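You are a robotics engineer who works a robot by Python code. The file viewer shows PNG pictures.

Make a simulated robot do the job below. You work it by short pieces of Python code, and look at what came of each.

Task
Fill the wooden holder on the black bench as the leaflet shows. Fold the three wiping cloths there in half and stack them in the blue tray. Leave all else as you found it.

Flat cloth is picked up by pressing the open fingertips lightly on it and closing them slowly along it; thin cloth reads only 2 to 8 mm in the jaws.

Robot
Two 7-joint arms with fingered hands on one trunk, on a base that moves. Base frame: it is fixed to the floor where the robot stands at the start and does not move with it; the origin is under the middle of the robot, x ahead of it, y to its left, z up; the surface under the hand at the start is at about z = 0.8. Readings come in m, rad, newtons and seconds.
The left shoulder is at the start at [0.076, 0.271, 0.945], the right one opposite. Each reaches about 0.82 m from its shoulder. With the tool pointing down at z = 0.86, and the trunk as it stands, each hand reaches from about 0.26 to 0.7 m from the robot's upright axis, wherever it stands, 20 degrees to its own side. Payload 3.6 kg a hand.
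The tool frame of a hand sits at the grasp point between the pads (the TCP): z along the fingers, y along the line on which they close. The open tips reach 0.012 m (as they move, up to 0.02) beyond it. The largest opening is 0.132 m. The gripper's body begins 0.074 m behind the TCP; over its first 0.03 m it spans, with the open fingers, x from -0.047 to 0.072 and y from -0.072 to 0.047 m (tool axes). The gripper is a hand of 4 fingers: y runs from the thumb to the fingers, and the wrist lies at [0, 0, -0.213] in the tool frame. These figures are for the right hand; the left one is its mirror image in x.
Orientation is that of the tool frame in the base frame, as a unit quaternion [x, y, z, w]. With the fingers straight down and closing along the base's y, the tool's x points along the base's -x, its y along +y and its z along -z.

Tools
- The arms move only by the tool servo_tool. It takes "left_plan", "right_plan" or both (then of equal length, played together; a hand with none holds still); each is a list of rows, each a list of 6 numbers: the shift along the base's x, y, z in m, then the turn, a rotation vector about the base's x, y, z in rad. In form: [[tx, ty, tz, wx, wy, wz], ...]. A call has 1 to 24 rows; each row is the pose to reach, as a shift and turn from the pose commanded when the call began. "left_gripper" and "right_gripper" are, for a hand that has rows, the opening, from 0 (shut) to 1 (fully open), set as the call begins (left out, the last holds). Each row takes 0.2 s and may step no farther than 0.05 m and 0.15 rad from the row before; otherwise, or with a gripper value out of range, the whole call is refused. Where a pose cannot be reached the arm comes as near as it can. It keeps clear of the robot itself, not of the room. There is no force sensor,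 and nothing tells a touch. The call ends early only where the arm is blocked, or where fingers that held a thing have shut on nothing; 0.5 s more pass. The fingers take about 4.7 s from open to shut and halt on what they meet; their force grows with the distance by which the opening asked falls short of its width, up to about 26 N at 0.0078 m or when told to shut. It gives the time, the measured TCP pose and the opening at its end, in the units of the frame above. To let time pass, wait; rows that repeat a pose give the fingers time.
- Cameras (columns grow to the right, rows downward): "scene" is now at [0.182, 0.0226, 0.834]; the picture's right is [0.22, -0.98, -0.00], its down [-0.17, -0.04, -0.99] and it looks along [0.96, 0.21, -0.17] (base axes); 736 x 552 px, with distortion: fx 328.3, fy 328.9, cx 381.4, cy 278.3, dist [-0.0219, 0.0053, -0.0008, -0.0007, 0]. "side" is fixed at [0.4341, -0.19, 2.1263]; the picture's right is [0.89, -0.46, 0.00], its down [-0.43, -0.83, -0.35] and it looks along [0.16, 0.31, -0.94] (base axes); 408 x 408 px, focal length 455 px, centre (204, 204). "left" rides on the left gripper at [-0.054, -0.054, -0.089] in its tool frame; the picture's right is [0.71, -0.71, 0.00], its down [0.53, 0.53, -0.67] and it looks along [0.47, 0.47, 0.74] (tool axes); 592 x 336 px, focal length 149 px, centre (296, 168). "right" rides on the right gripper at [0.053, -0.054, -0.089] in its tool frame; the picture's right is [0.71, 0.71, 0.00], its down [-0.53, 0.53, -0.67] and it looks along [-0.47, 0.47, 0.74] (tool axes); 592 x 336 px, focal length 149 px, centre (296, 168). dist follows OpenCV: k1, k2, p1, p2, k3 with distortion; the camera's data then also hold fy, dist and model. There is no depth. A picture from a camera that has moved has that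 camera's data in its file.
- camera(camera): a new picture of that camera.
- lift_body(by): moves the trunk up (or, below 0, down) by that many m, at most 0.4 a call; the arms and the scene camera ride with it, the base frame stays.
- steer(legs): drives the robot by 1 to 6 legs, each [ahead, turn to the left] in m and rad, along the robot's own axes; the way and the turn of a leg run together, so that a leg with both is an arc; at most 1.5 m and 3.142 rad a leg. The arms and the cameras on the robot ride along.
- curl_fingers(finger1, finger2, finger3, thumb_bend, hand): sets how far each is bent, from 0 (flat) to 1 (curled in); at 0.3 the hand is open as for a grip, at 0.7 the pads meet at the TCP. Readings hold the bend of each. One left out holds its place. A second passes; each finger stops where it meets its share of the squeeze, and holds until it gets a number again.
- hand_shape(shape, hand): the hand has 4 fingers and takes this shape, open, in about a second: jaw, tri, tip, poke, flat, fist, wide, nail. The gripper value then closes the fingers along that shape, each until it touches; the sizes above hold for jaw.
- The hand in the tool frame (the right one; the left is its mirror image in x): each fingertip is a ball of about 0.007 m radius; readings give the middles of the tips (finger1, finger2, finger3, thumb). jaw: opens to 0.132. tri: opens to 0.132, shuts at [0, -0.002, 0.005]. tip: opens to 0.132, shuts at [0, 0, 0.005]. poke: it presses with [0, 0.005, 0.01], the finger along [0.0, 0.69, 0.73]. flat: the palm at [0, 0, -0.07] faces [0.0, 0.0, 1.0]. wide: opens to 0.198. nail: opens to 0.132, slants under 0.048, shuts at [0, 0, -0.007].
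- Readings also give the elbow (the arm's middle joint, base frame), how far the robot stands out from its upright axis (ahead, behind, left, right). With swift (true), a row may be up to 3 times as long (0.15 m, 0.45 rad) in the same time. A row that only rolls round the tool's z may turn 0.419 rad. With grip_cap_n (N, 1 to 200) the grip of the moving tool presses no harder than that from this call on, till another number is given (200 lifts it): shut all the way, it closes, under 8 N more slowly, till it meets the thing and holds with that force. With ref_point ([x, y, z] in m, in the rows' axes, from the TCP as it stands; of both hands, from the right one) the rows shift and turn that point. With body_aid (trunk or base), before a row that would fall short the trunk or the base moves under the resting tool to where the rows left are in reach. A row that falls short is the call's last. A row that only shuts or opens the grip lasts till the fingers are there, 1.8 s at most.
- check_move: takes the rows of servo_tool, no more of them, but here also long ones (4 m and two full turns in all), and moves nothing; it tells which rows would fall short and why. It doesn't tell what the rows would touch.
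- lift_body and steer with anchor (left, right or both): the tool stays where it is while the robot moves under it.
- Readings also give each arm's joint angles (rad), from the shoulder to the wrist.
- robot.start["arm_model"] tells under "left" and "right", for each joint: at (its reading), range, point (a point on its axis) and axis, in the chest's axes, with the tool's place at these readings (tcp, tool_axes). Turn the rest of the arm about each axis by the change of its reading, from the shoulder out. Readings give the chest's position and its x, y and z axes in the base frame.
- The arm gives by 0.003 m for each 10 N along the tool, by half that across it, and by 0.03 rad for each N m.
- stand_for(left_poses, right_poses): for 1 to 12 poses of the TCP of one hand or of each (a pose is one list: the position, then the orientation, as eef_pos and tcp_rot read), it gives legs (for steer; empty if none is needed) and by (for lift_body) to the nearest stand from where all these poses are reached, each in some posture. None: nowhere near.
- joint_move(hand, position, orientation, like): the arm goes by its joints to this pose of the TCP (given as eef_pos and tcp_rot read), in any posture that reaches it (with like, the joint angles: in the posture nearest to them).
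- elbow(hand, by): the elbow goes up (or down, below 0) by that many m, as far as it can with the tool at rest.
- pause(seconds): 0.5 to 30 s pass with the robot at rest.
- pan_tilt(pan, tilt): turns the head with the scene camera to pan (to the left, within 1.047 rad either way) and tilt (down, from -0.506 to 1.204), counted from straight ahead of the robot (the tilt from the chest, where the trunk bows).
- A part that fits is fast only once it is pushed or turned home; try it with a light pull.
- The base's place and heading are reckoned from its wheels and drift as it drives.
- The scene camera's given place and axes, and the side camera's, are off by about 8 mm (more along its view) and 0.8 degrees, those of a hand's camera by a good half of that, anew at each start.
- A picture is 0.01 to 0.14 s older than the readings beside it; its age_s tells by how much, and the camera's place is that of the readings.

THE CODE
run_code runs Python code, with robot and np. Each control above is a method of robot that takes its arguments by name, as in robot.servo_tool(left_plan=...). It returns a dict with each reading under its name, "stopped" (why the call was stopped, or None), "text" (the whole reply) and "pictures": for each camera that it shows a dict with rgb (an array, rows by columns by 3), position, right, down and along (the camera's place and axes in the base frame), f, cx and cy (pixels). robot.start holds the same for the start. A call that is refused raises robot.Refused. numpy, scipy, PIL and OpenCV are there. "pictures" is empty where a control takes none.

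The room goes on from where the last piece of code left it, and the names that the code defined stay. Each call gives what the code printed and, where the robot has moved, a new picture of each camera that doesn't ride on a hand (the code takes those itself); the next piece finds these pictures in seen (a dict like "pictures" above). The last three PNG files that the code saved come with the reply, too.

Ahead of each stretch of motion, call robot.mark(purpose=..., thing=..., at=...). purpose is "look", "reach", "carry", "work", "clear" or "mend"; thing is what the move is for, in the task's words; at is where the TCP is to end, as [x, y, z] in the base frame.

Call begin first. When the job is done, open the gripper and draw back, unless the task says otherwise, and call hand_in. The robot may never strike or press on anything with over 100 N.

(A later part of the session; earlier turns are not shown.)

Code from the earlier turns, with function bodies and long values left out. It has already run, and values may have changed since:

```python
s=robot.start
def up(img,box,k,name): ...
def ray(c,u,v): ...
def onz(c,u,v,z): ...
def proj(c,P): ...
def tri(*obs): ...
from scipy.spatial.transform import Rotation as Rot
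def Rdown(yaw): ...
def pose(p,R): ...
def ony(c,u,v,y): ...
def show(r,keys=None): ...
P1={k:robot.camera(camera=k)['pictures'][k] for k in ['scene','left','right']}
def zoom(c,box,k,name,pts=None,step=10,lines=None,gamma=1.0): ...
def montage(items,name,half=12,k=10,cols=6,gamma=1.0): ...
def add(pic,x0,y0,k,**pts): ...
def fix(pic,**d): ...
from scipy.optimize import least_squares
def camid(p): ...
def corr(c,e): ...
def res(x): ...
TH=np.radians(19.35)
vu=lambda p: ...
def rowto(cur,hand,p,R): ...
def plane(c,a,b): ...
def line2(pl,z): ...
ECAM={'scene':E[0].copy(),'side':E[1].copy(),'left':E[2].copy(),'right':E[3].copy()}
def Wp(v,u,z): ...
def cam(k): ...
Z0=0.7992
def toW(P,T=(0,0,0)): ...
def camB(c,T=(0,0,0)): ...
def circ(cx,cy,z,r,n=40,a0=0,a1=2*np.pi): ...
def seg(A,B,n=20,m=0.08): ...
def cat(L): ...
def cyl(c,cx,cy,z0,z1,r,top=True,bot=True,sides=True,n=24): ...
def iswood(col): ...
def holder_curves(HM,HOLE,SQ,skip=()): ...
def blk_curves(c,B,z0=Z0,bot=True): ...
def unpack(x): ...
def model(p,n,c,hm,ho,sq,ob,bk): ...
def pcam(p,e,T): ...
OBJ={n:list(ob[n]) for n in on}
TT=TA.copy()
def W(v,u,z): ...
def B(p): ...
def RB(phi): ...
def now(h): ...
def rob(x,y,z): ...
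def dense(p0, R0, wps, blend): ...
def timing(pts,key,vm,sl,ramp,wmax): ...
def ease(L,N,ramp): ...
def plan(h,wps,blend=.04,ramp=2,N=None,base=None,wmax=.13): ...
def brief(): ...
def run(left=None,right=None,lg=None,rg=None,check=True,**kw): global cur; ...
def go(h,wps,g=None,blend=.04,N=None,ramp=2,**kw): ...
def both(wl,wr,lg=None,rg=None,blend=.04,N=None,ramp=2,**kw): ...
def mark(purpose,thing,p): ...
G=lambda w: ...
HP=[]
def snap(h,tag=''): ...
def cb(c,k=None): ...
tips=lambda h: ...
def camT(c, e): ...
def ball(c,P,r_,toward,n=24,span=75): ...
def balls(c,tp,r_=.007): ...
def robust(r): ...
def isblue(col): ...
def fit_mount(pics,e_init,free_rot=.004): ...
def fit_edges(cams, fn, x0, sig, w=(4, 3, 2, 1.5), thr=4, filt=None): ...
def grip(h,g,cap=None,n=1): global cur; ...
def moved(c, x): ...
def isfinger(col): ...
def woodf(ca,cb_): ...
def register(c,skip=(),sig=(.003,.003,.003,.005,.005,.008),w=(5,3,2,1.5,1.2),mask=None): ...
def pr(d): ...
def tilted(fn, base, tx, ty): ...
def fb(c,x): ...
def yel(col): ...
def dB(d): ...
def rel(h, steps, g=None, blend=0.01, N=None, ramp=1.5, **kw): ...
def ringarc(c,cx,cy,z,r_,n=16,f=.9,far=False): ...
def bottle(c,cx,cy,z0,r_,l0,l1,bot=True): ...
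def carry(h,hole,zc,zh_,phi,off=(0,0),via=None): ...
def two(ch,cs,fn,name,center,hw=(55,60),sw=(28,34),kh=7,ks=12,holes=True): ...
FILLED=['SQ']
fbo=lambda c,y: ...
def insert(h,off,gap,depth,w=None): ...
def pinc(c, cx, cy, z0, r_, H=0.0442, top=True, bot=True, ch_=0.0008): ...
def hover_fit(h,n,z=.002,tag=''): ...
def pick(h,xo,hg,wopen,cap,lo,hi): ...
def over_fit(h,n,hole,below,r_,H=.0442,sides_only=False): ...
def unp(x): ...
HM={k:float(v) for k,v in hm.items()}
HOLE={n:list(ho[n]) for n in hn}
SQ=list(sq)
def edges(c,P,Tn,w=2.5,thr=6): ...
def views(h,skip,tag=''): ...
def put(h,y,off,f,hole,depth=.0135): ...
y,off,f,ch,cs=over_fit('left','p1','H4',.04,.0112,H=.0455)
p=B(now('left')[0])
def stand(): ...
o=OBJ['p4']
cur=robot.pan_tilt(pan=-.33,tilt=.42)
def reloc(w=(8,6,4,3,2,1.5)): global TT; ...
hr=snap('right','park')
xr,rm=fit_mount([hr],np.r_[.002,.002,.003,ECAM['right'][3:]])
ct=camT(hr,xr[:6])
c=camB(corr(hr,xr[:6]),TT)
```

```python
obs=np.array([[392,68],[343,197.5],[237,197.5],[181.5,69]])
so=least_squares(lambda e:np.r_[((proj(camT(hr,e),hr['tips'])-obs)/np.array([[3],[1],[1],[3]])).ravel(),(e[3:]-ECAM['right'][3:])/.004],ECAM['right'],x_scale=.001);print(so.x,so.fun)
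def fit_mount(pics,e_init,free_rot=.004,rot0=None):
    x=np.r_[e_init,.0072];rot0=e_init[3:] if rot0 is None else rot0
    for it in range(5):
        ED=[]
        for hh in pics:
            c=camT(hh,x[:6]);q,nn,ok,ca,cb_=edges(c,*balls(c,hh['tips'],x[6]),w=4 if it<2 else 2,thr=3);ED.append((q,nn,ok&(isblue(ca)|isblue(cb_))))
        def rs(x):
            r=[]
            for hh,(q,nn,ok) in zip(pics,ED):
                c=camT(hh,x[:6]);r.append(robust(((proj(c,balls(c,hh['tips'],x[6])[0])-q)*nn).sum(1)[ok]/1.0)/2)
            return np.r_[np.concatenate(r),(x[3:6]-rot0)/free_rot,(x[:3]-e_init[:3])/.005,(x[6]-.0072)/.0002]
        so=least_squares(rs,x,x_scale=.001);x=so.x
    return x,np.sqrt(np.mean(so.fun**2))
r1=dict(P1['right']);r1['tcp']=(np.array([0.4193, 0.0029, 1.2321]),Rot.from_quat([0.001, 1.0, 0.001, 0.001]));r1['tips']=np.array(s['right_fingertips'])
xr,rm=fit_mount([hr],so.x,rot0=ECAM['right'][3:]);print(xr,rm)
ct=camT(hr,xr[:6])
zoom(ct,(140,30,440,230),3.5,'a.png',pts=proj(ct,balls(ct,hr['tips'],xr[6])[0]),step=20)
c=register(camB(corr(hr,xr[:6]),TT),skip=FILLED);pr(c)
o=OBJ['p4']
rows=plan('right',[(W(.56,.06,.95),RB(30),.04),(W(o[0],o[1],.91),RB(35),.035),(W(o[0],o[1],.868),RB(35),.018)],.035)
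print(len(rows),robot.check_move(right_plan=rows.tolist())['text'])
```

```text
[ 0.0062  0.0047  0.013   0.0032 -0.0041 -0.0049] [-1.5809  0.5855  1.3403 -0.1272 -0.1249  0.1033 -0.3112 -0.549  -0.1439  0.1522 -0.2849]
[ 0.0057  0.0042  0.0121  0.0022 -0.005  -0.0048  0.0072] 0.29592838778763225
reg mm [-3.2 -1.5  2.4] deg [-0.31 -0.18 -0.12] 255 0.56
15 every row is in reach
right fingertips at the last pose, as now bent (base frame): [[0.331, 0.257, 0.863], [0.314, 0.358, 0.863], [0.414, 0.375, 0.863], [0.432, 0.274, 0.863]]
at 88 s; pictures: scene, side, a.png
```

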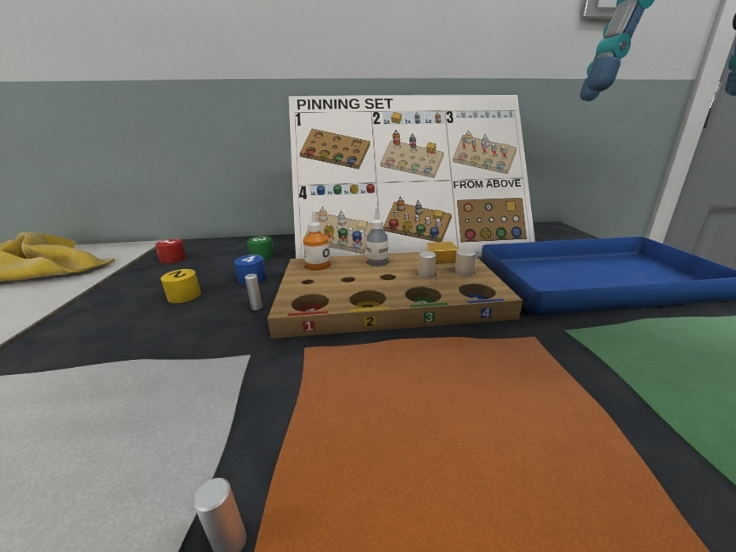

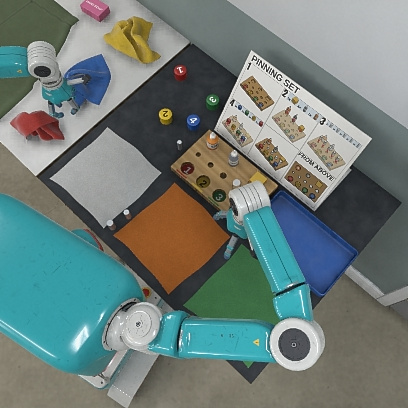

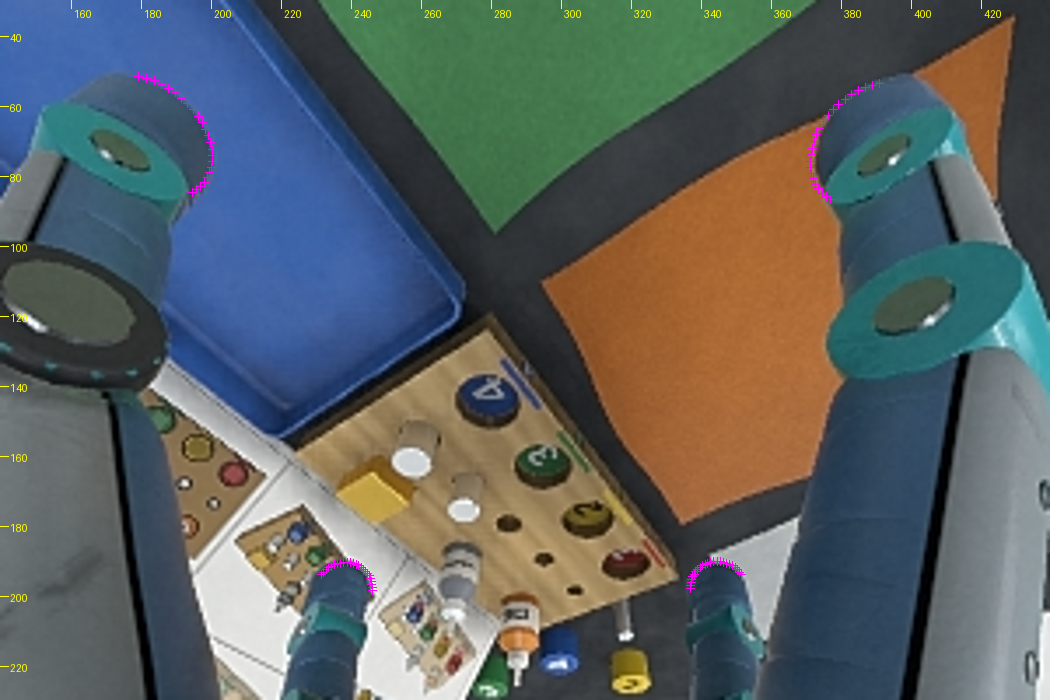

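```python
ECAM['right']=xr[:6].copy()
mark('reach','middle steel pin',W(o[0],o[1],.84))
go('right',[(W(.56,.06,.95),RB(30),.04),(W(o[0],o[1],.91),RB(35),.035),(W(o[0],o[1],.868),RB(35),.018)],blend=.035,g=G(.042),N=17)
brief()
h2=snap('right','cal')
xr,rm=fit_mount([hr,h2],xr[:6],rot0=np.array([0.0037,-0.0047,-0.0038]));print(xr,rm);ECAM['right']=xr[:6].copy()
xo=hover_fit('right','p4',z=0)
ct=camT(h2,xr[:6])
zoom(ct,(160,20,420,220),4.5,'b.png',pts=proj(ct,balls(ct,h2['tips'],xr[6])[0]),step=20)
```

```text
left vuz [0.6053 0.4784 0.9801] phi 13.3 zaxis [-0.006 -0.002 -1.   ] w 0.0345 q [1.662, 1.293, -1.478, 1.841, -1.309, 1.468, -0.681]
right vuz [0.4604 0.1722 0.8678] phi 34.8 zaxis [-0.002 -0.    -1.   ] w 0.0421 q [1.73, 0.265, -1.517, 2.011, 1.555, -1.3, 0.11]
t 91.9 stopped None chest [0.1878, 0.1617, 1.1132]
[ 0.0069  0.0046  0.011   0.0045 -0.006  -0.0069  0.0073] 0.3137565247759466
p4 [0.4579 0.1732 0.7992 0.01  ] {'n': [64], 'rms': 0.91, 'sd': array([0.0001, 0.0006, 0.0009, 0.0001])} delta mm [-2.4629  1.0778]
at 92 s; pictures: scene, side, a.png, b.png
```

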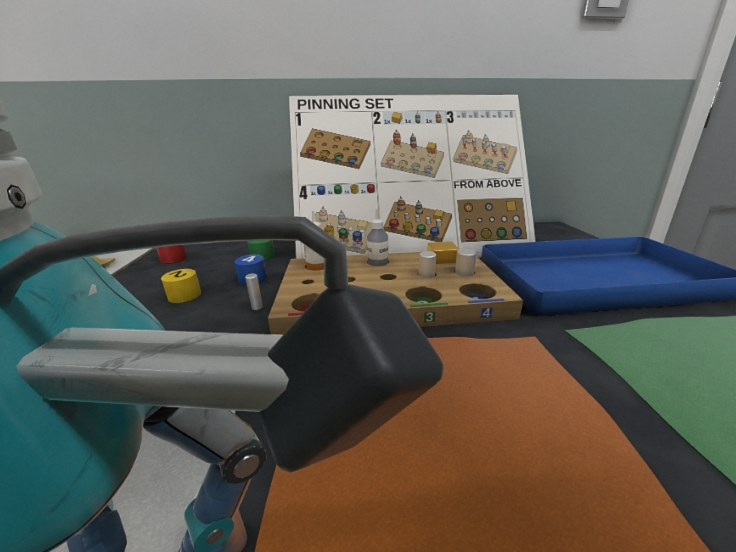

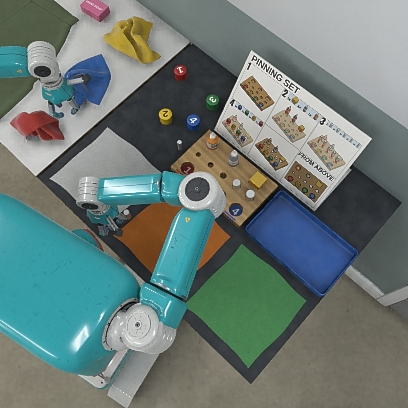

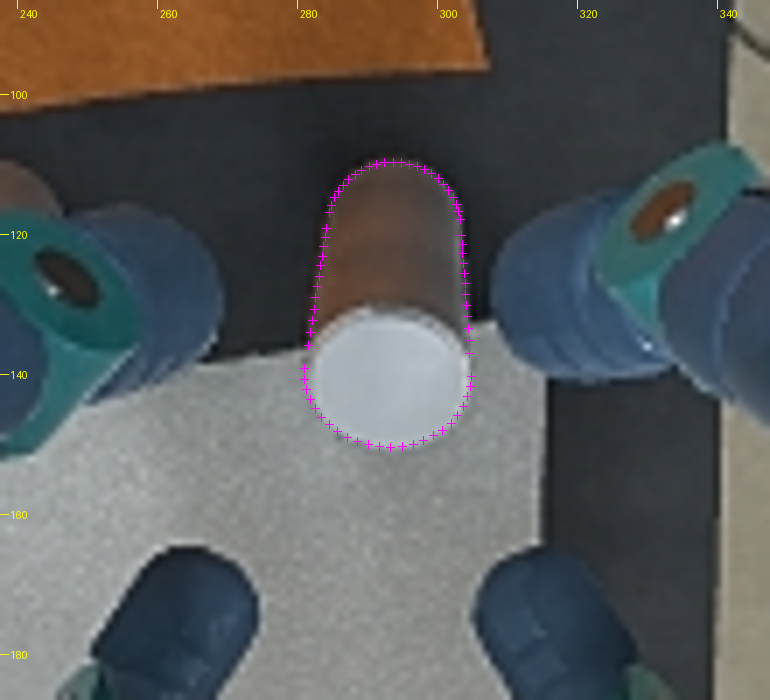

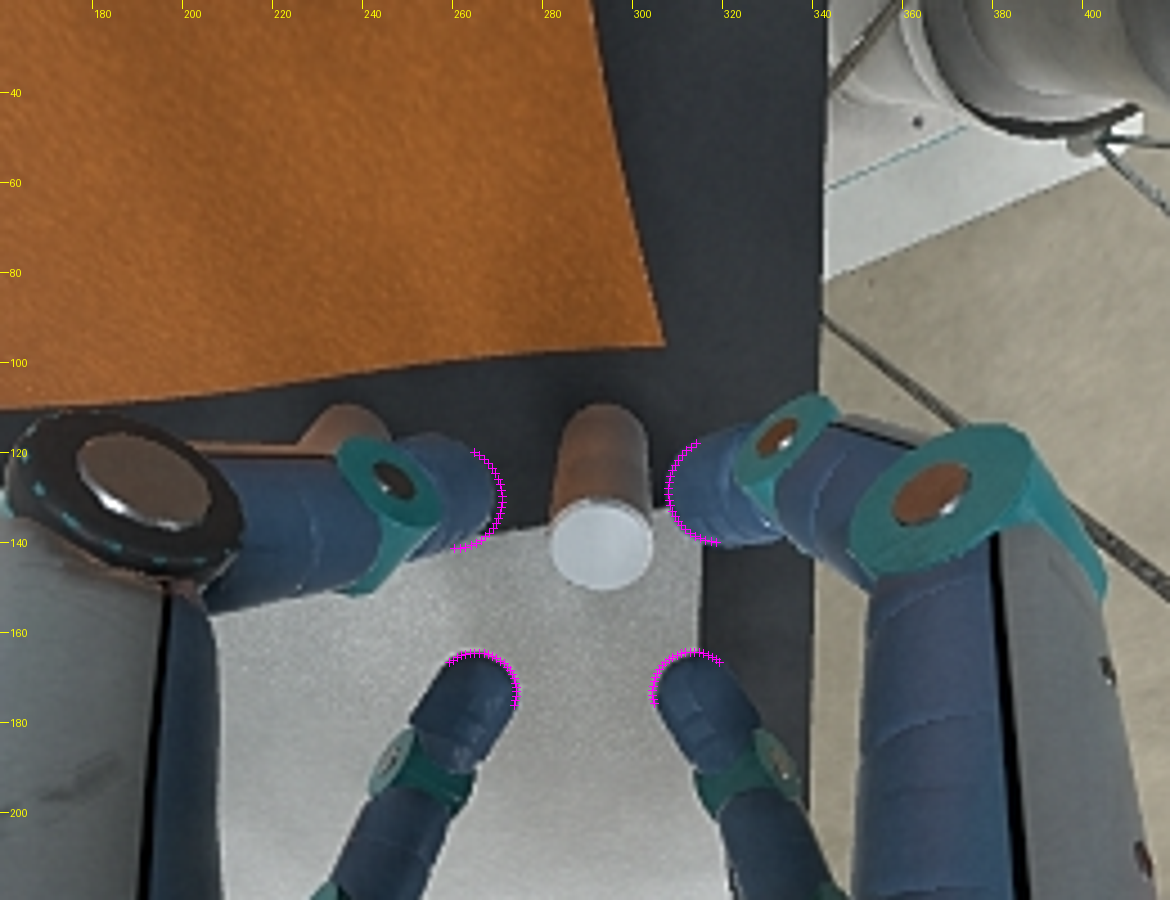

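```python
def down(h,xo,hg,wopen):
    p=B(now(h)[0]);d=np.r_[xo[:2]-p[:2],xo[2]+hg+.005-p[2]];assert np.linalg.norm(d[:2])<.008
    rel(h,[(d*[1,1,.35],None,.008),(d,None,.010)],g=G(wopen))
c1=cb(HP[-1])
down('right',xo,.035,.033)
c2=cb(snap('right','p4 low'))
fp=lambda c,y:cat([pinc(c,y[0],y[1],y[2],y[3],H=.046),ringarc(c,y[0],y[1],y[2]+.0456,y[3]-.0004)])
x2,inf=fit_edges([c1,c2],fp,[xo[0],xo[1],xo[2]-.001,.0097],[.003,.003,.003,.0002],w=(3,2,1.5),thr=4,filt=lambda a,b:~isfinger(a)&~isfinger(b))
p=B(now('right')[0]);print(x2,inf,p,'delta',(x2[:2]-p[:2])*1e3,cur['right_fingertips'])
u,v=proj(c2,[xo[0],xo[1],xo[2]+.03])[0]
zoom(c2,(u-55,v-45,u+55,v+55),7,'a.png',pts=proj(c2,fp(c2,x2)[0]),step=20)
```

```text
[0.458  0.1744 0.7958 0.0101] {'n': [87, 68], 'rms': 0.91, 'sd': array([0.0001, 0.0003, 0.0005, 0.0001])} [0.4574 0.1747 0.8503] delta [ 0.5776 -0.2733] [[0.0109, 0.0001, -0.001], [0.0005, 0.0273, 0.0073], [-0.0111, 0.0005, -0.0007], [-0.0001, -0.0232, 0.0048]]
at 93 s; pictures: scene, side, a.png
```

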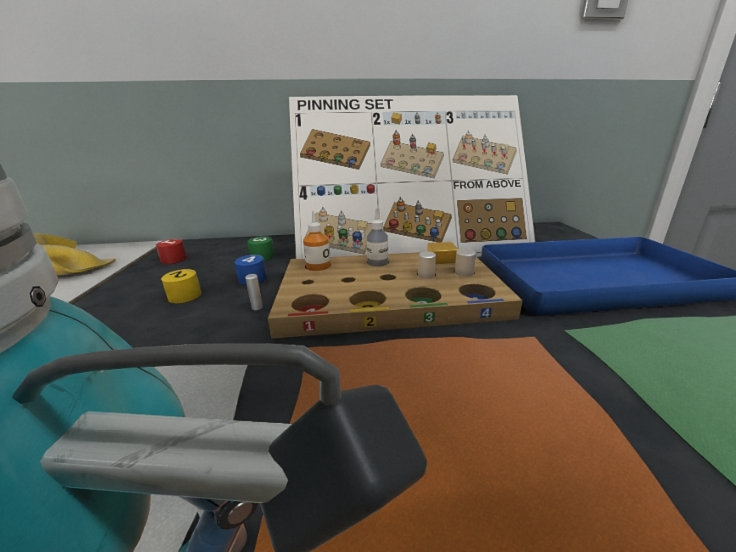

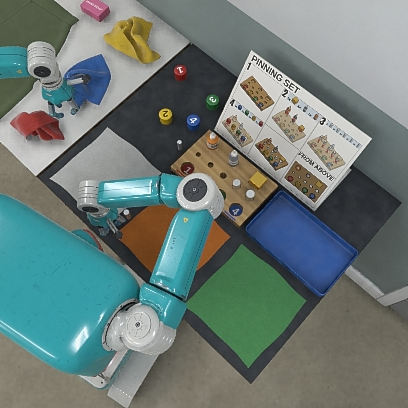

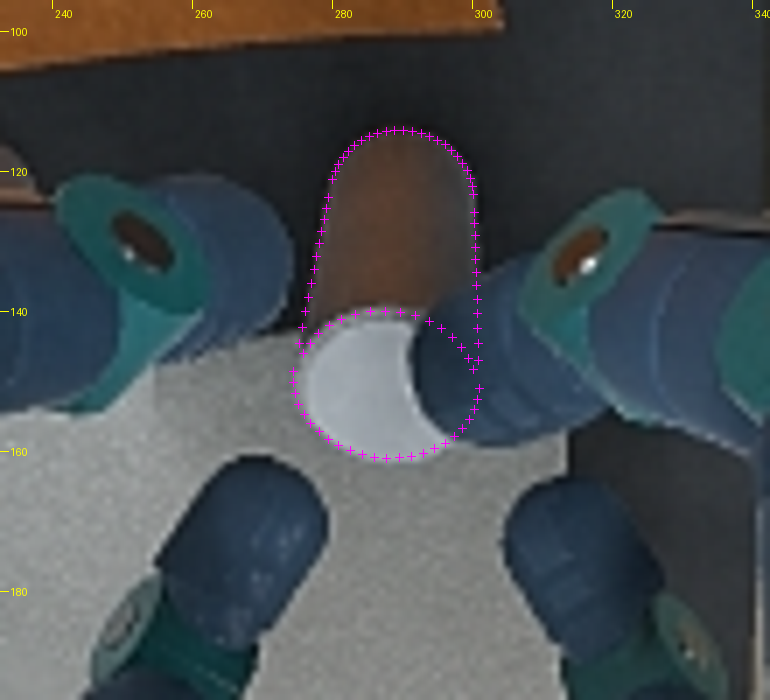

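```python
print(cur['text'])
print(h2['tips'])
zoom(c2,(100,0,500,336),3.4,'a.png',step=20)
```

```text
time_s: 93.4
left_eef_pos: [0.4054, 0.6527, 0.9801]
left_tcp_rot: [-0.284, 0.959, -0.001, -0.003]
left_width: 0.0345
left_shape: jaw
left_bend: [0.6, 0.6, 0.6, 0.59]
left_fingertips: [[-0.0243, -0.0004, 0.0048], [0.0, 0.0233, 0.006], [0.0232, 0.0, 0.0047], [0.0001, -0.0248, 0.0046]]
left_joint angles: [1.66, 1.293, -1.478, 1.841, -1.309, 1.468, -0.681]
left_elbow: [0.125, 0.7161, 1.2182]
right_eef_pos: [0.3693, 0.3174, 0.8503]
right_tcp_rot: [-0.458, 0.889, 0.004, 0.001]
right_width: 0.0328
right_shape: jaw
right_bend: [0.71, 0.57, 0.71, 0.6]
right_fingertips: [[0.0109, 0.0001, -0.001], [0.0005, 0.0273, 0.0073], [-0.0111, 0.0005, -0.0007], [-0.0001, -0.0232, 0.0048]]
right_joint angles: [1.702, 0.239, -1.55, 1.995, 1.506, -1.281, 0.122]
right_elbow: [0.5981, 0.1589, 1.1471]
right joints allow a turn about the tool's z of: [2.967, -3.142]
trunk travel left (down, up): [-0.391, 0.285]
robot x, y, heading: [0.1782, 0.1545, 0.553]
stands out: [0.53, 0.26, 0.58, 0.35]
chest position: [0.1872, 0.1608, 1.1135]
chest axes: [[0.8504, 0.5244, -0.0418], [-0.5249, 0.8512, 0.0003], [0.0357, 0.0217, 0.9991]]
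head pan, tilt: [-0.33, 0.421]
[[ 0.029   0.      0.0054]
 [ 0.0001  0.0278  0.0053]
 [-0.0282 -0.0001  0.005 ]
 [ 0.0006 -0.0266  0.0053]]
at 93 s; pictures: a.png
```

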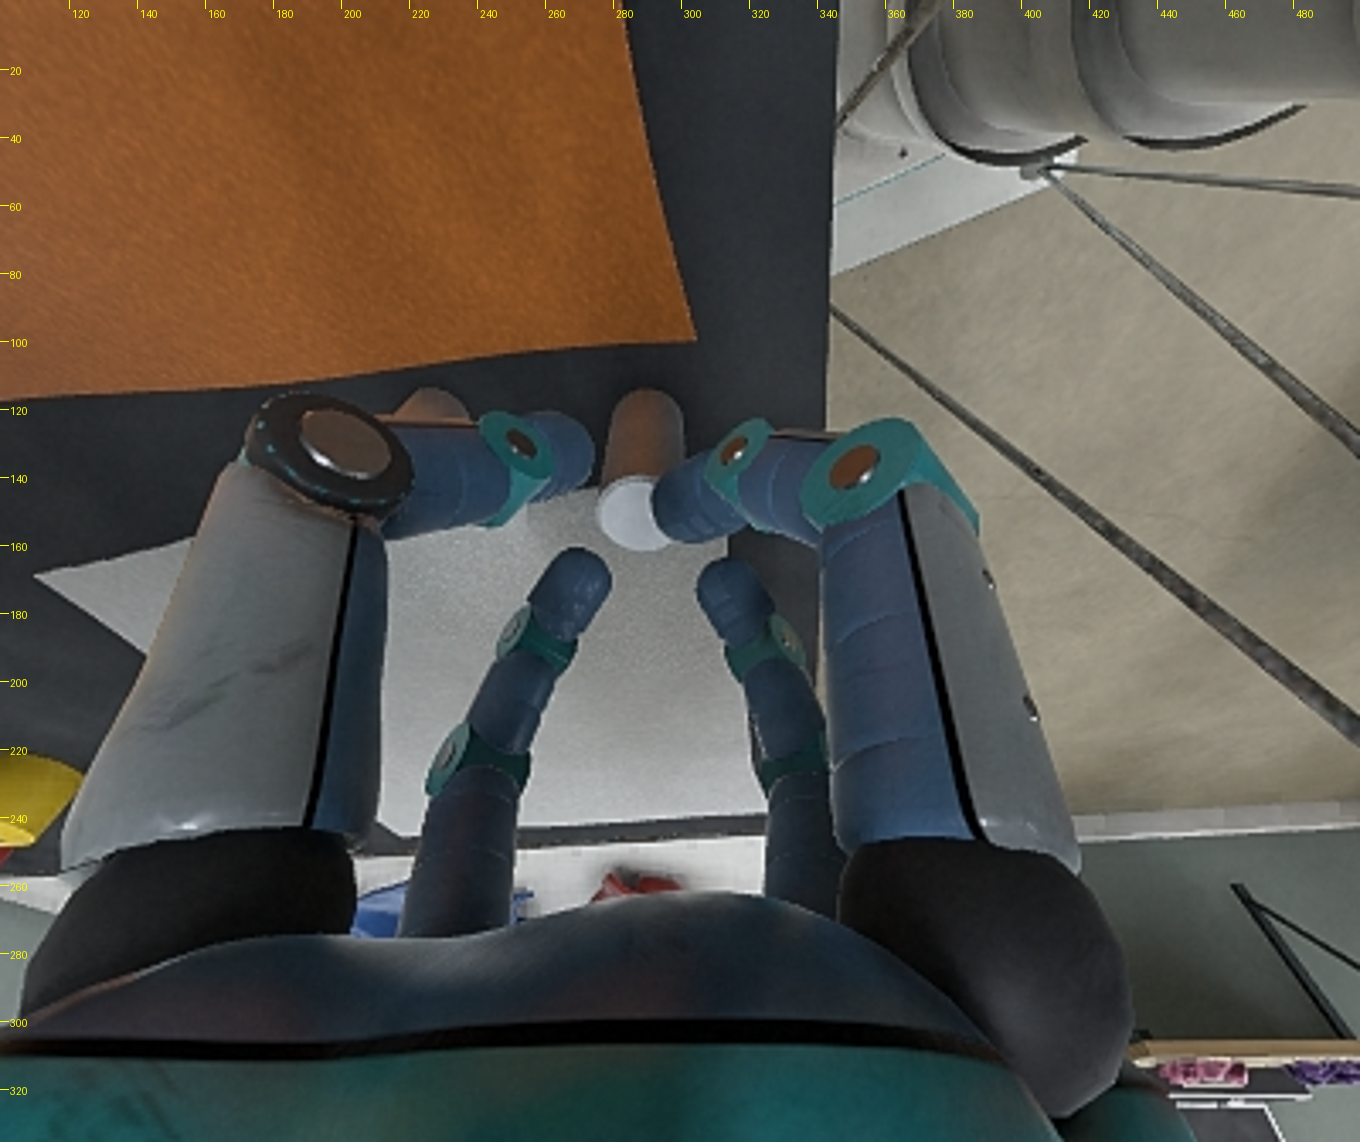

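```python
q=robot.camera(camera='right');print({k:v for k,v in q.items() if k!='pictures'})
h3=snap('right','stuck');ct=camT(h3,ECAM['right'])
print(proj(ct,h3['tips']),proj(ct,np.array([[.0235,0,.005],[0,.0235,.005],[-.0235,0,.005],[0,-.0235,.005]])))
zoom(ct,(200,90,380,230),7,'a.png',pts=np.vstack([proj(ct,h3['tips']),proj(ct,balls(ct,h3['tips'])[0])]),step=20)
print(open('printed.txt').read()[-300:])
```

```text
{'stopped': None, 'text': 'taken', 'taken': ''}
[[299.065  150.5705]
 [312.7896 171.2473]
 [278.2615 167.7431]
 [262.673  134.5058]] [[312.5482 134.2406]
 [309.4715 171.0444]
 [268.5333 170.768 ]
 [262.4504 133.973 ]]
at 93 s; pictures: a.png
```

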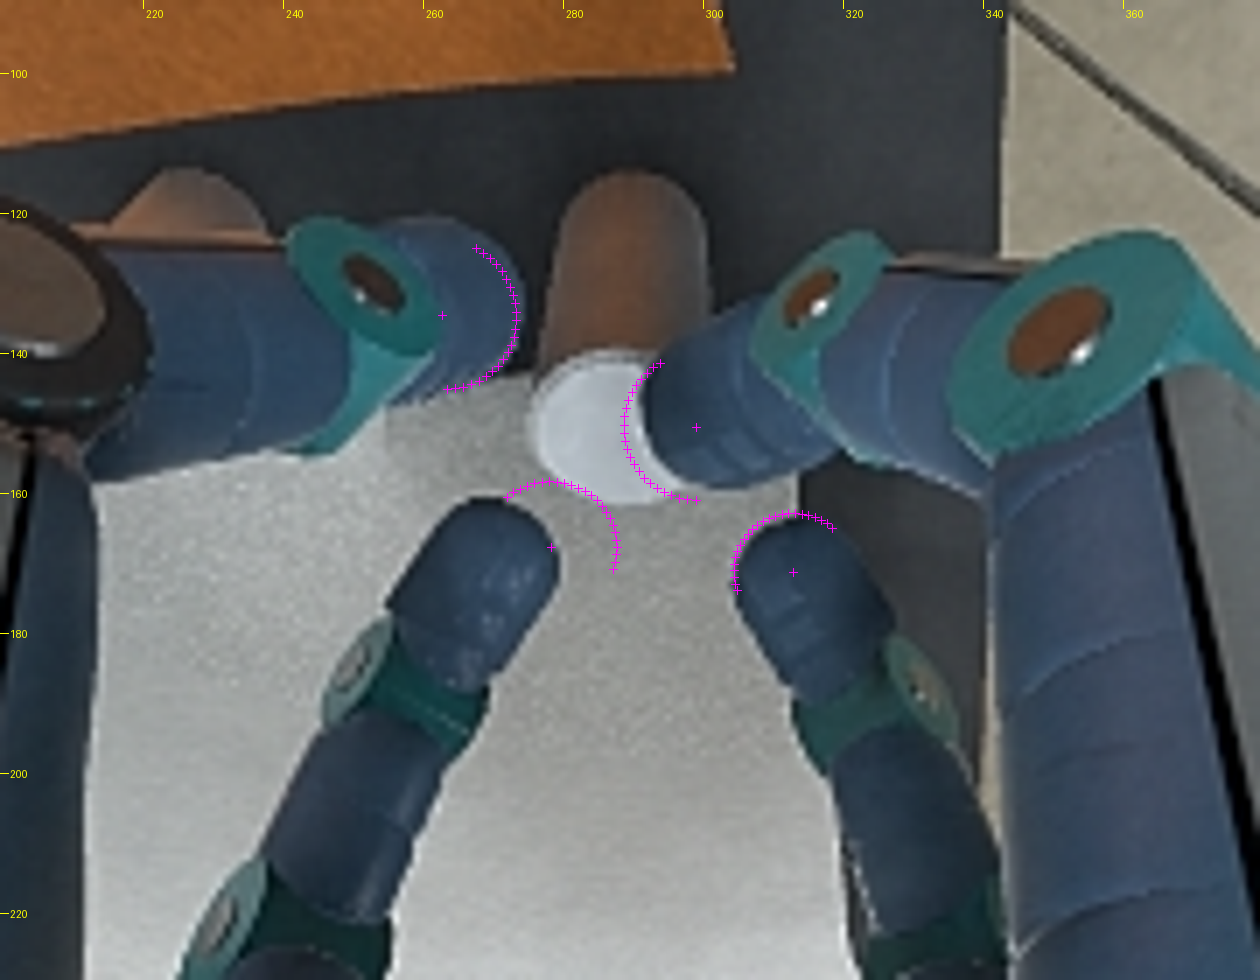

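```python
print(camT(h3,np.zeros(6))['position'],camT(h2,np.zeros(6))['position'],h3['position'],h2['position'],h3['age_s'])
print(robot.check_move(right_plan=[[0]*6])['text'])
cur=robot.pause(seconds=.5);print(cur['text'])
```

```text
[ 0.0535 -0.0543 -0.0887] [ 0.0535 -0.0546 -0.0888] [0.3826 0.2416 0.9384] [0.3866 0.2408 0.9566] 0.027
every row is in reach
right fingertips at the last pose, as now bent (base frame): [[0.363, 0.306, 0.841], [0.349, 0.331, 0.834], [0.384, 0.337, 0.834], [0.389, 0.303, 0.835]]
time_s: 94.0
left_eef_pos: [0.4056, 0.6531, 0.9796]
left_tcp_rot: [-0.284, 0.959, -0.001, -0.003]
left_width: 0.0345
left_shape: jaw
left_bend: [0.6, 0.6, 0.6, 0.59]
left_fingertips: [[-0.0243, -0.0004, 0.0048], [0.0, 0.0233, 0.006], [0.0232, 0.0, 0.0047], [0.0001, -0.0248, 0.0046]]
left_joint angles: [1.662, 1.293, -1.478, 1.841, -1.309, 1.468, -0.681]
left_elbow: [0.125, 0.7158, 1.2169]
right_eef_pos: [0.3692, 0.3151, 0.8406]
right_tcp_rot: [-0.458, 0.889, -0.002, -0.004]
right_width: 0.0474
right_shape: jaw
right_bend: [0.45, 0.6, 0.58, 0.6]
right_fingertips: [[0.0475, -0.0001, 0.0104], [-0.0001, 0.0238, 0.0063], [-0.0257, 0.0001, 0.0056], [-0.0001, -0.0232, 0.0048]]
right_joint angles: [1.688, 0.23, -1.567, 1.986, 1.501, -1.274, 0.119]
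right_elbow: [0.5971, 0.1589, 1.141]
trunk travel left (down, up): [-0.391, 0.285]
robot x, y, heading: [0.1782, 0.1545, 0.553]
stands out: [0.53, 0.26, 0.58, 0.35]
chest position: [0.1874, 0.1612, 1.1128]
chest axes: [[0.8504, 0.5244, -0.0427], [-0.5249, 0.8512, 0.0], [0.0363, 0.0224, 0.9991]]
head pan, tilt: [-0.33, 0.421]
at 94 s; pictures: scene, side
```

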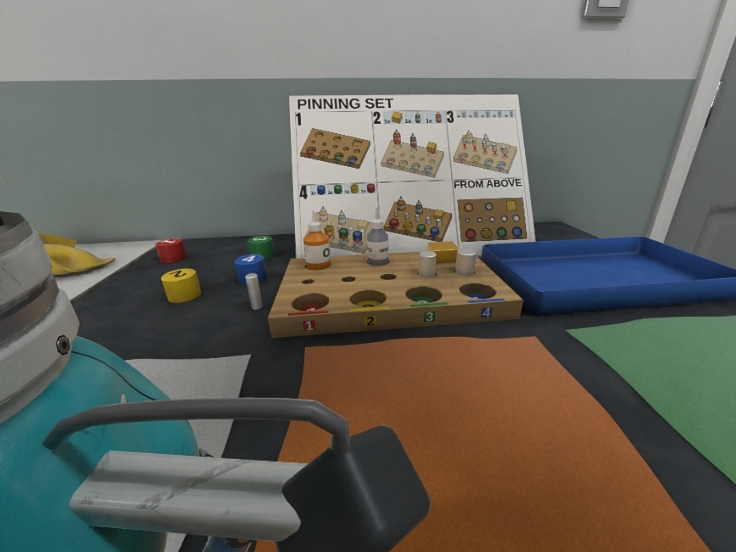

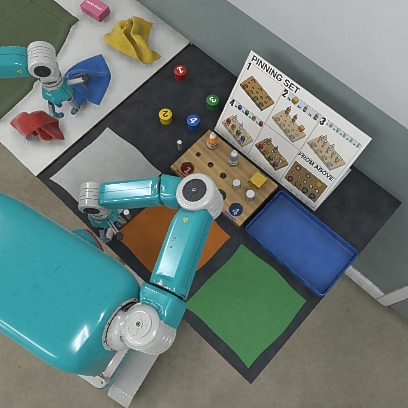

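```python
h4=snap('right','after')
zoom(h4,(100,0,500,336),3.4,'a.png',step=20)
zoom(seen['side'],(60,170,180,290),8,'b.png',step=20)
print(robot.check_move(right_plan=[[0]*6])['text'])
```

```text
every row is in reach
right fingertips at the last pose, as now bent (base frame): [[0.358, 0.3, 0.835], [0.35, 0.33, 0.834], [0.384, 0.336, 0.835], [0.389, 0.303, 0.835]]
at 95 s; pictures: scene, side, a.png, b.png
```

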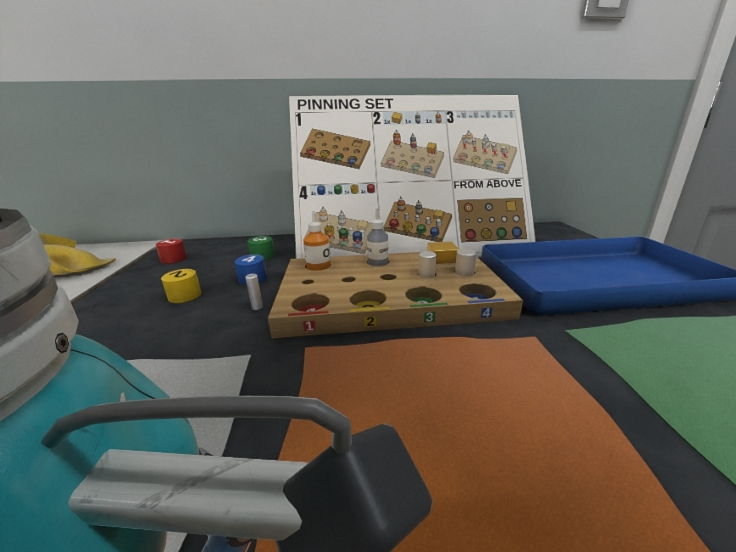

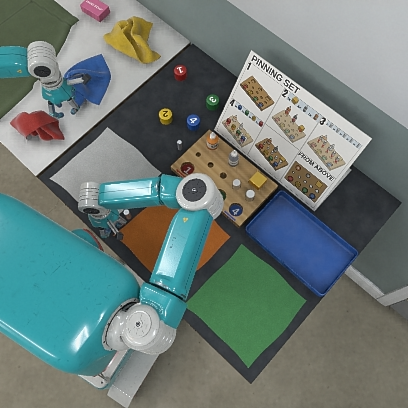

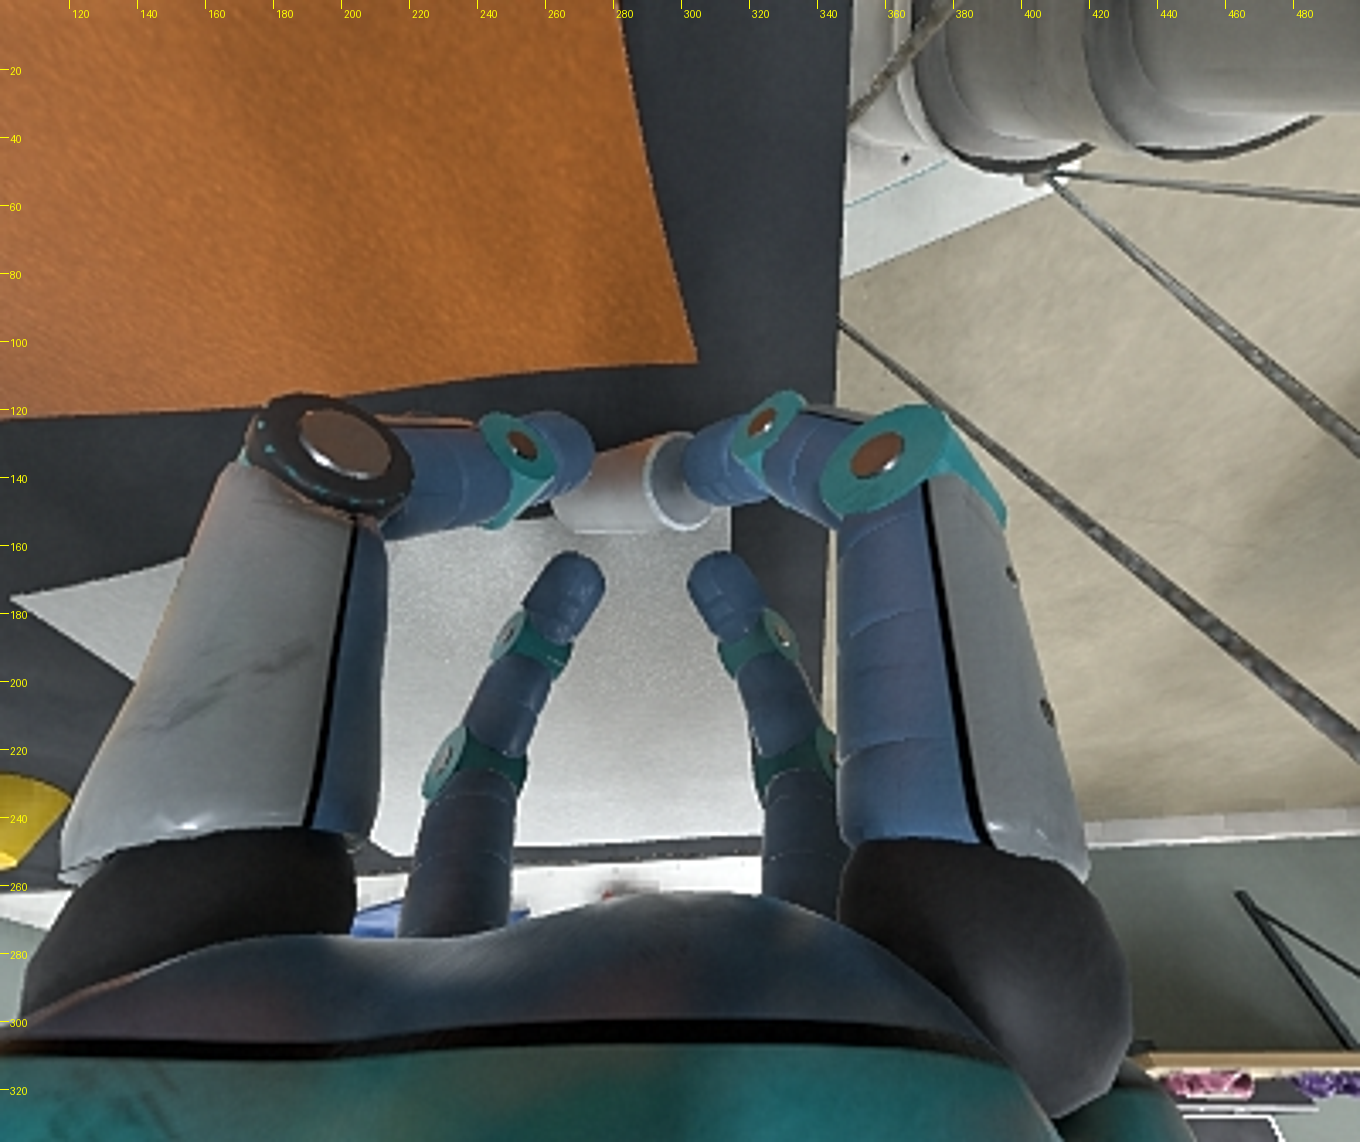

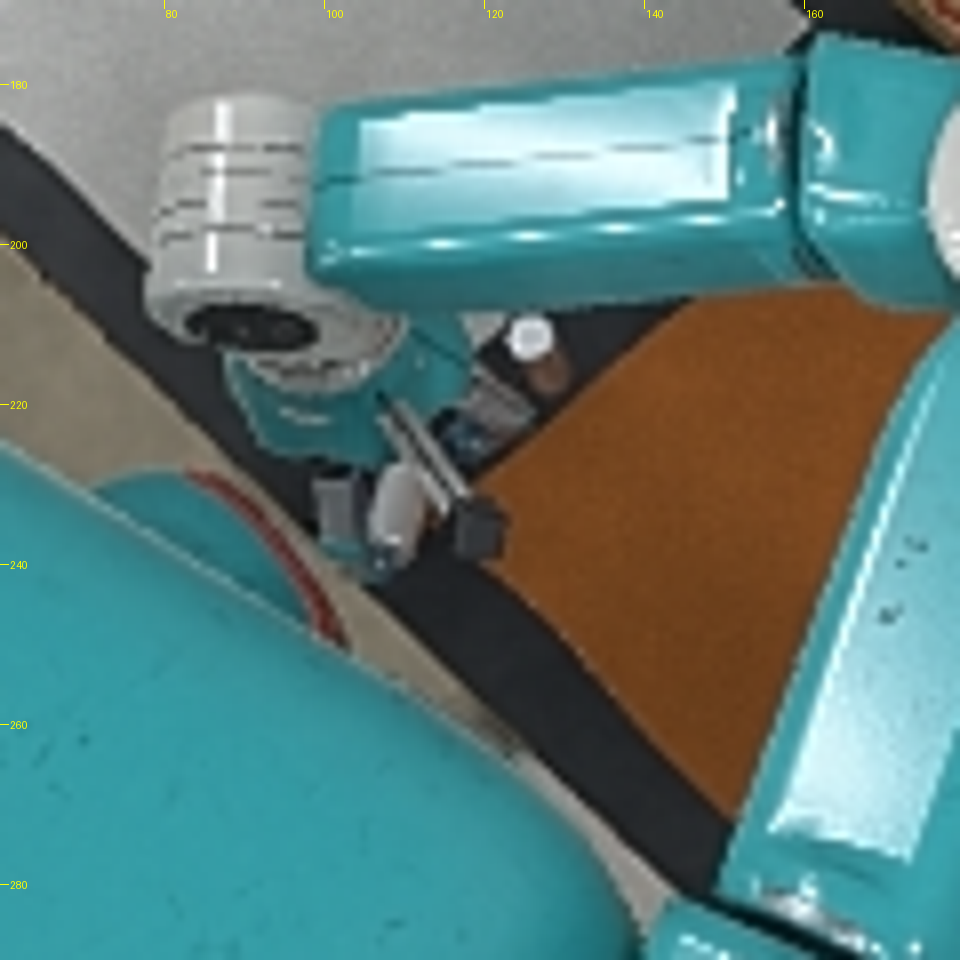

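```python
h4=snap('right','after');c=cb(h4)
print(camT(h4,np.zeros(6))['position'],h4['position'])
zoom(h4,(240,105,340,185),14,'a.png',step=10)
print(B(now('right')[0]),c['position'],c['right'],c['along'])
print([B(t) for t in robot.check_move(right_plan=[[0]*6])['right fingertips at the last pose, as now bent (base frame)']])
sd=camB(corr(cam('side'),ECAM['side']),(0,0,0))
zoom(sd,(90,200,135,250),18,'b.png',step=10,pts=proj(sd,[[.4611,.1723,Z0],[.4611,.1723,Z0+.046]]))
```

```text
[ 0.0536 -0.0542 -0.0874] [0.3827 0.2406 0.9285]
[0.4565 0.1726 0.8406] [0.4392 0.1098 0.9234] [-0.9846  0.1748 -0.01  ] [ 0.1239  0.6556 -0.7448]
[array([0.4409, 0.1621, 0.835 ]), array([0.4435, 0.1931, 0.834 ]), array([0.4775, 0.1873, 0.835 ]), array([0.4711, 0.1545, 0.835 ])]
at 95 s; pictures: scene, side, a.png, b.png
```

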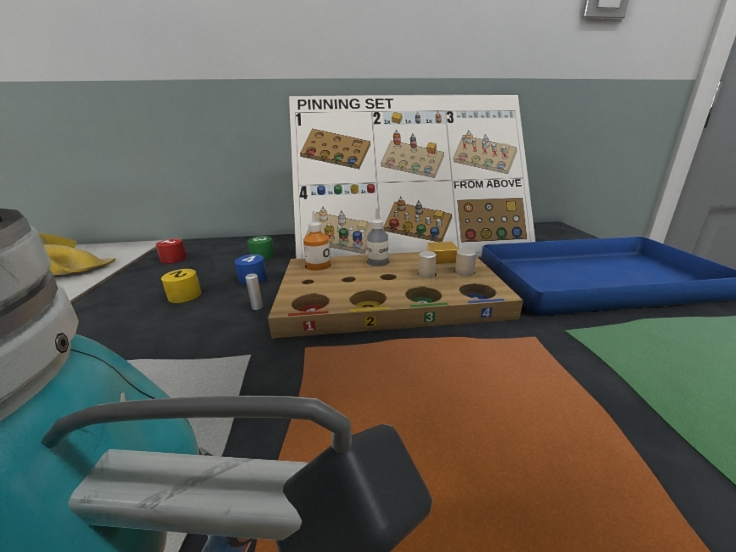

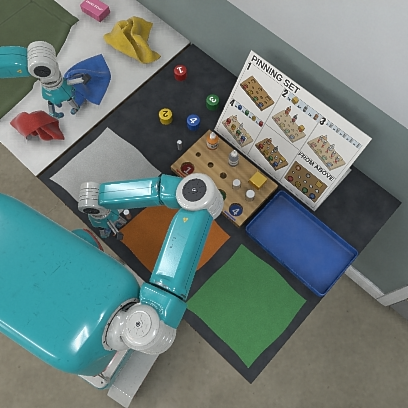

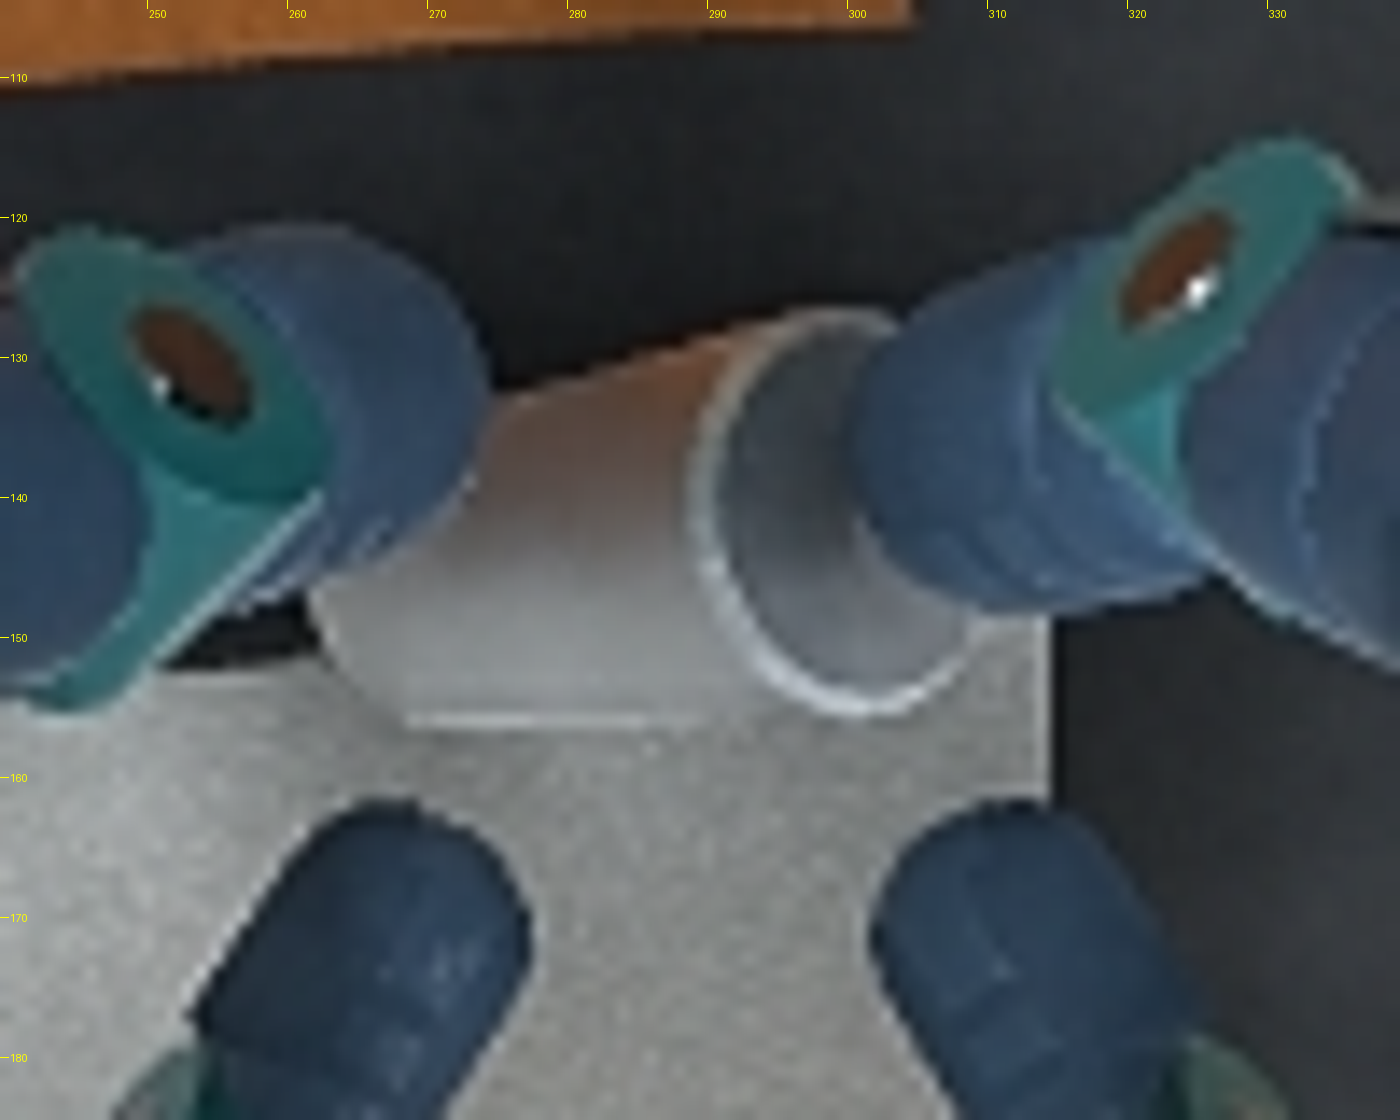

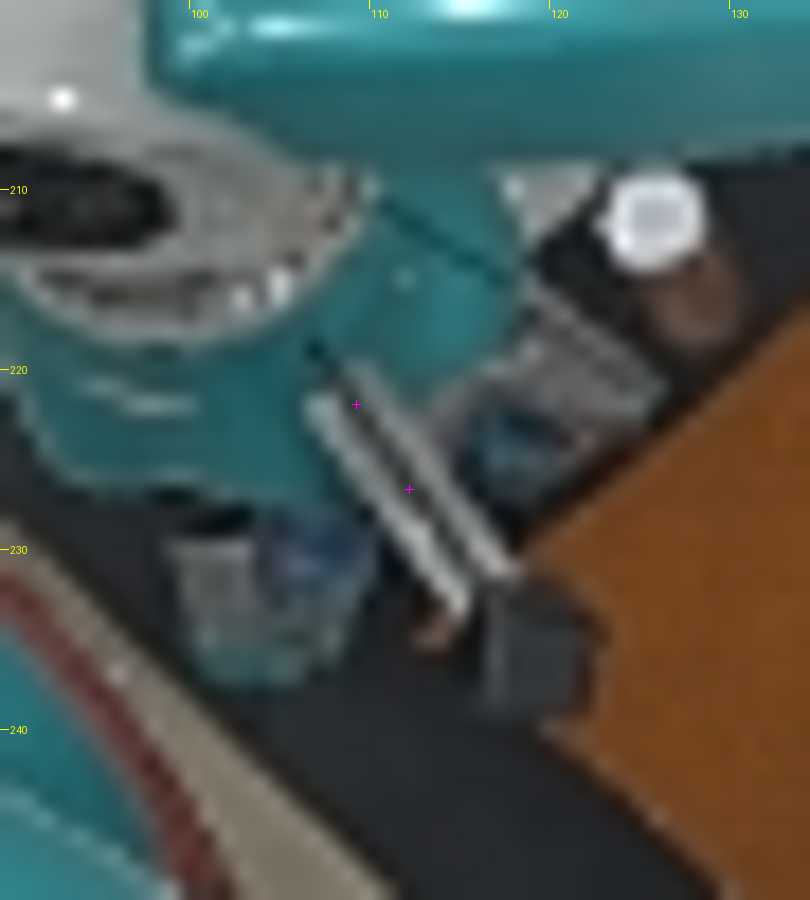

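```python
def cyl3(c,Cn,ax,r_,H,n=20):
    ax=ax/np.linalg.norm(ax);d=c['position']-Cn;e1=d-ax*(d@ax);D=np.linalg.norm(e1);e1/=D;e2=np.cross(ax,e1);hh=np.arccos(r_/D)
    def arc(o,a0,a1,n):
        a=np.linspace(a0,a1,n);return o+r_*(np.cos(a)[:,None]*e1+np.sin(a)[:,None]*e2),-np.sin(a)[:,None]*e1+np.cos(a)[:,None]*e2
    out={'top':arc(Cn+ax*H/2,0,2*np.pi,2*n),'bot':arc(Cn-ax*H/2,-hh,hh,n)}
    for s_,k in((1,'s1'),(-1,'s2')):
        o=r_*(np.cos(hh)*e1+s_*np.sin(hh)*e2);out[k]=seg(Cn+o-ax*H/2,Cn+o+ax*H/2,n,0)
    return out
Z=lambda L:np.array([[240+a/14-.5,105+b/14-.5] for a,b in L])
top=Z([(830,306),(880,315),(760,330),(715,385),(688,470),(692,560),(725,640),(780,695),(860,718),(930,690),(970,640)])
side=Z([(500,392),(600,364),(700,334),(420,728),(550,730),(680,730)]);bot=Z([(305,590),(330,660),(385,715)])
def dist2(pts,curve):
    A=curve[:-1];Bq=curve[1:];d=Bq-A;out=[]
    for p_ in pts:
        t=np.clip(((p_-A)*d).sum(1)/(d*d).sum(1),0,1);v=p_-(A+t[:,None]*d);i=np.argmin((v*v).sum(1));out.append(np.cross(np.r_[d[i],0],np.r_[v[i],0])[2]/np.linalg.norm(d[i]))
    return np.array(out)
def rs(x):
    ax=np.array([x[3],x[4],1.]);m=cyl3(c,x[:3],ax,.0098,.0445,40);P={k:proj(c,v[0]) for k,v in m.items()}
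    a,b=dist2(side,P['s1']),dist2(side,P['s2'])
    return np.r_[dist2(top,P['top']),np.where(abs(a)<abs(b),a,b),dist2(bot,P['bot'])]
so=least_squares(rs,[.463,.178,.815,-1,-.5],x_scale=[.001]*3+[.05]*2);x=so.x;ax=np.array([x[3],x[4],1]);ax/=np.linalg.norm(ax)
print(x[:3],ax,'tilt',np.degrees(np.arccos(ax[2])),'az',np.degrees(np.arctan2(ax[1],ax[0])),so.fun.round(1))
dn=-(np.array([0,0,1])-ax*ax[2]);dn/=np.linalg.norm(dn)
print('top centre',x[:3]+ax*.023,'bottom centre',x[:3]-ax*.023,'lowest',x[:3]-ax*.0225+dn*.0097)
m=cyl3(c,x[:3],ax,.0098,.0445)
zoom(h4,(240,105,340,185),10,'a.png',step=10,pts=np.vstack([proj(c,v[0]) for v in m.values()]))
```

```text
[0.4613 0.1715 0.8225] [-0.6685 -0.3908  0.6328] tilt 50.741063167252406 az -149.69064516874678 [-0.1 -0.1 -0.  -0.2 -0.2 -0.1  0.   0.1  0.1 -0.2 -0.5 -0.4 -0.3 -0.4  0.   0.4  0.6 -0.3 -0.2  0.2]
top centre [0.4459 0.1625 0.837 ] bottom centre [0.4767 0.1805 0.8079] lowest [0.471  0.1772 0.8007]
at 95 s; pictures: a.png
```

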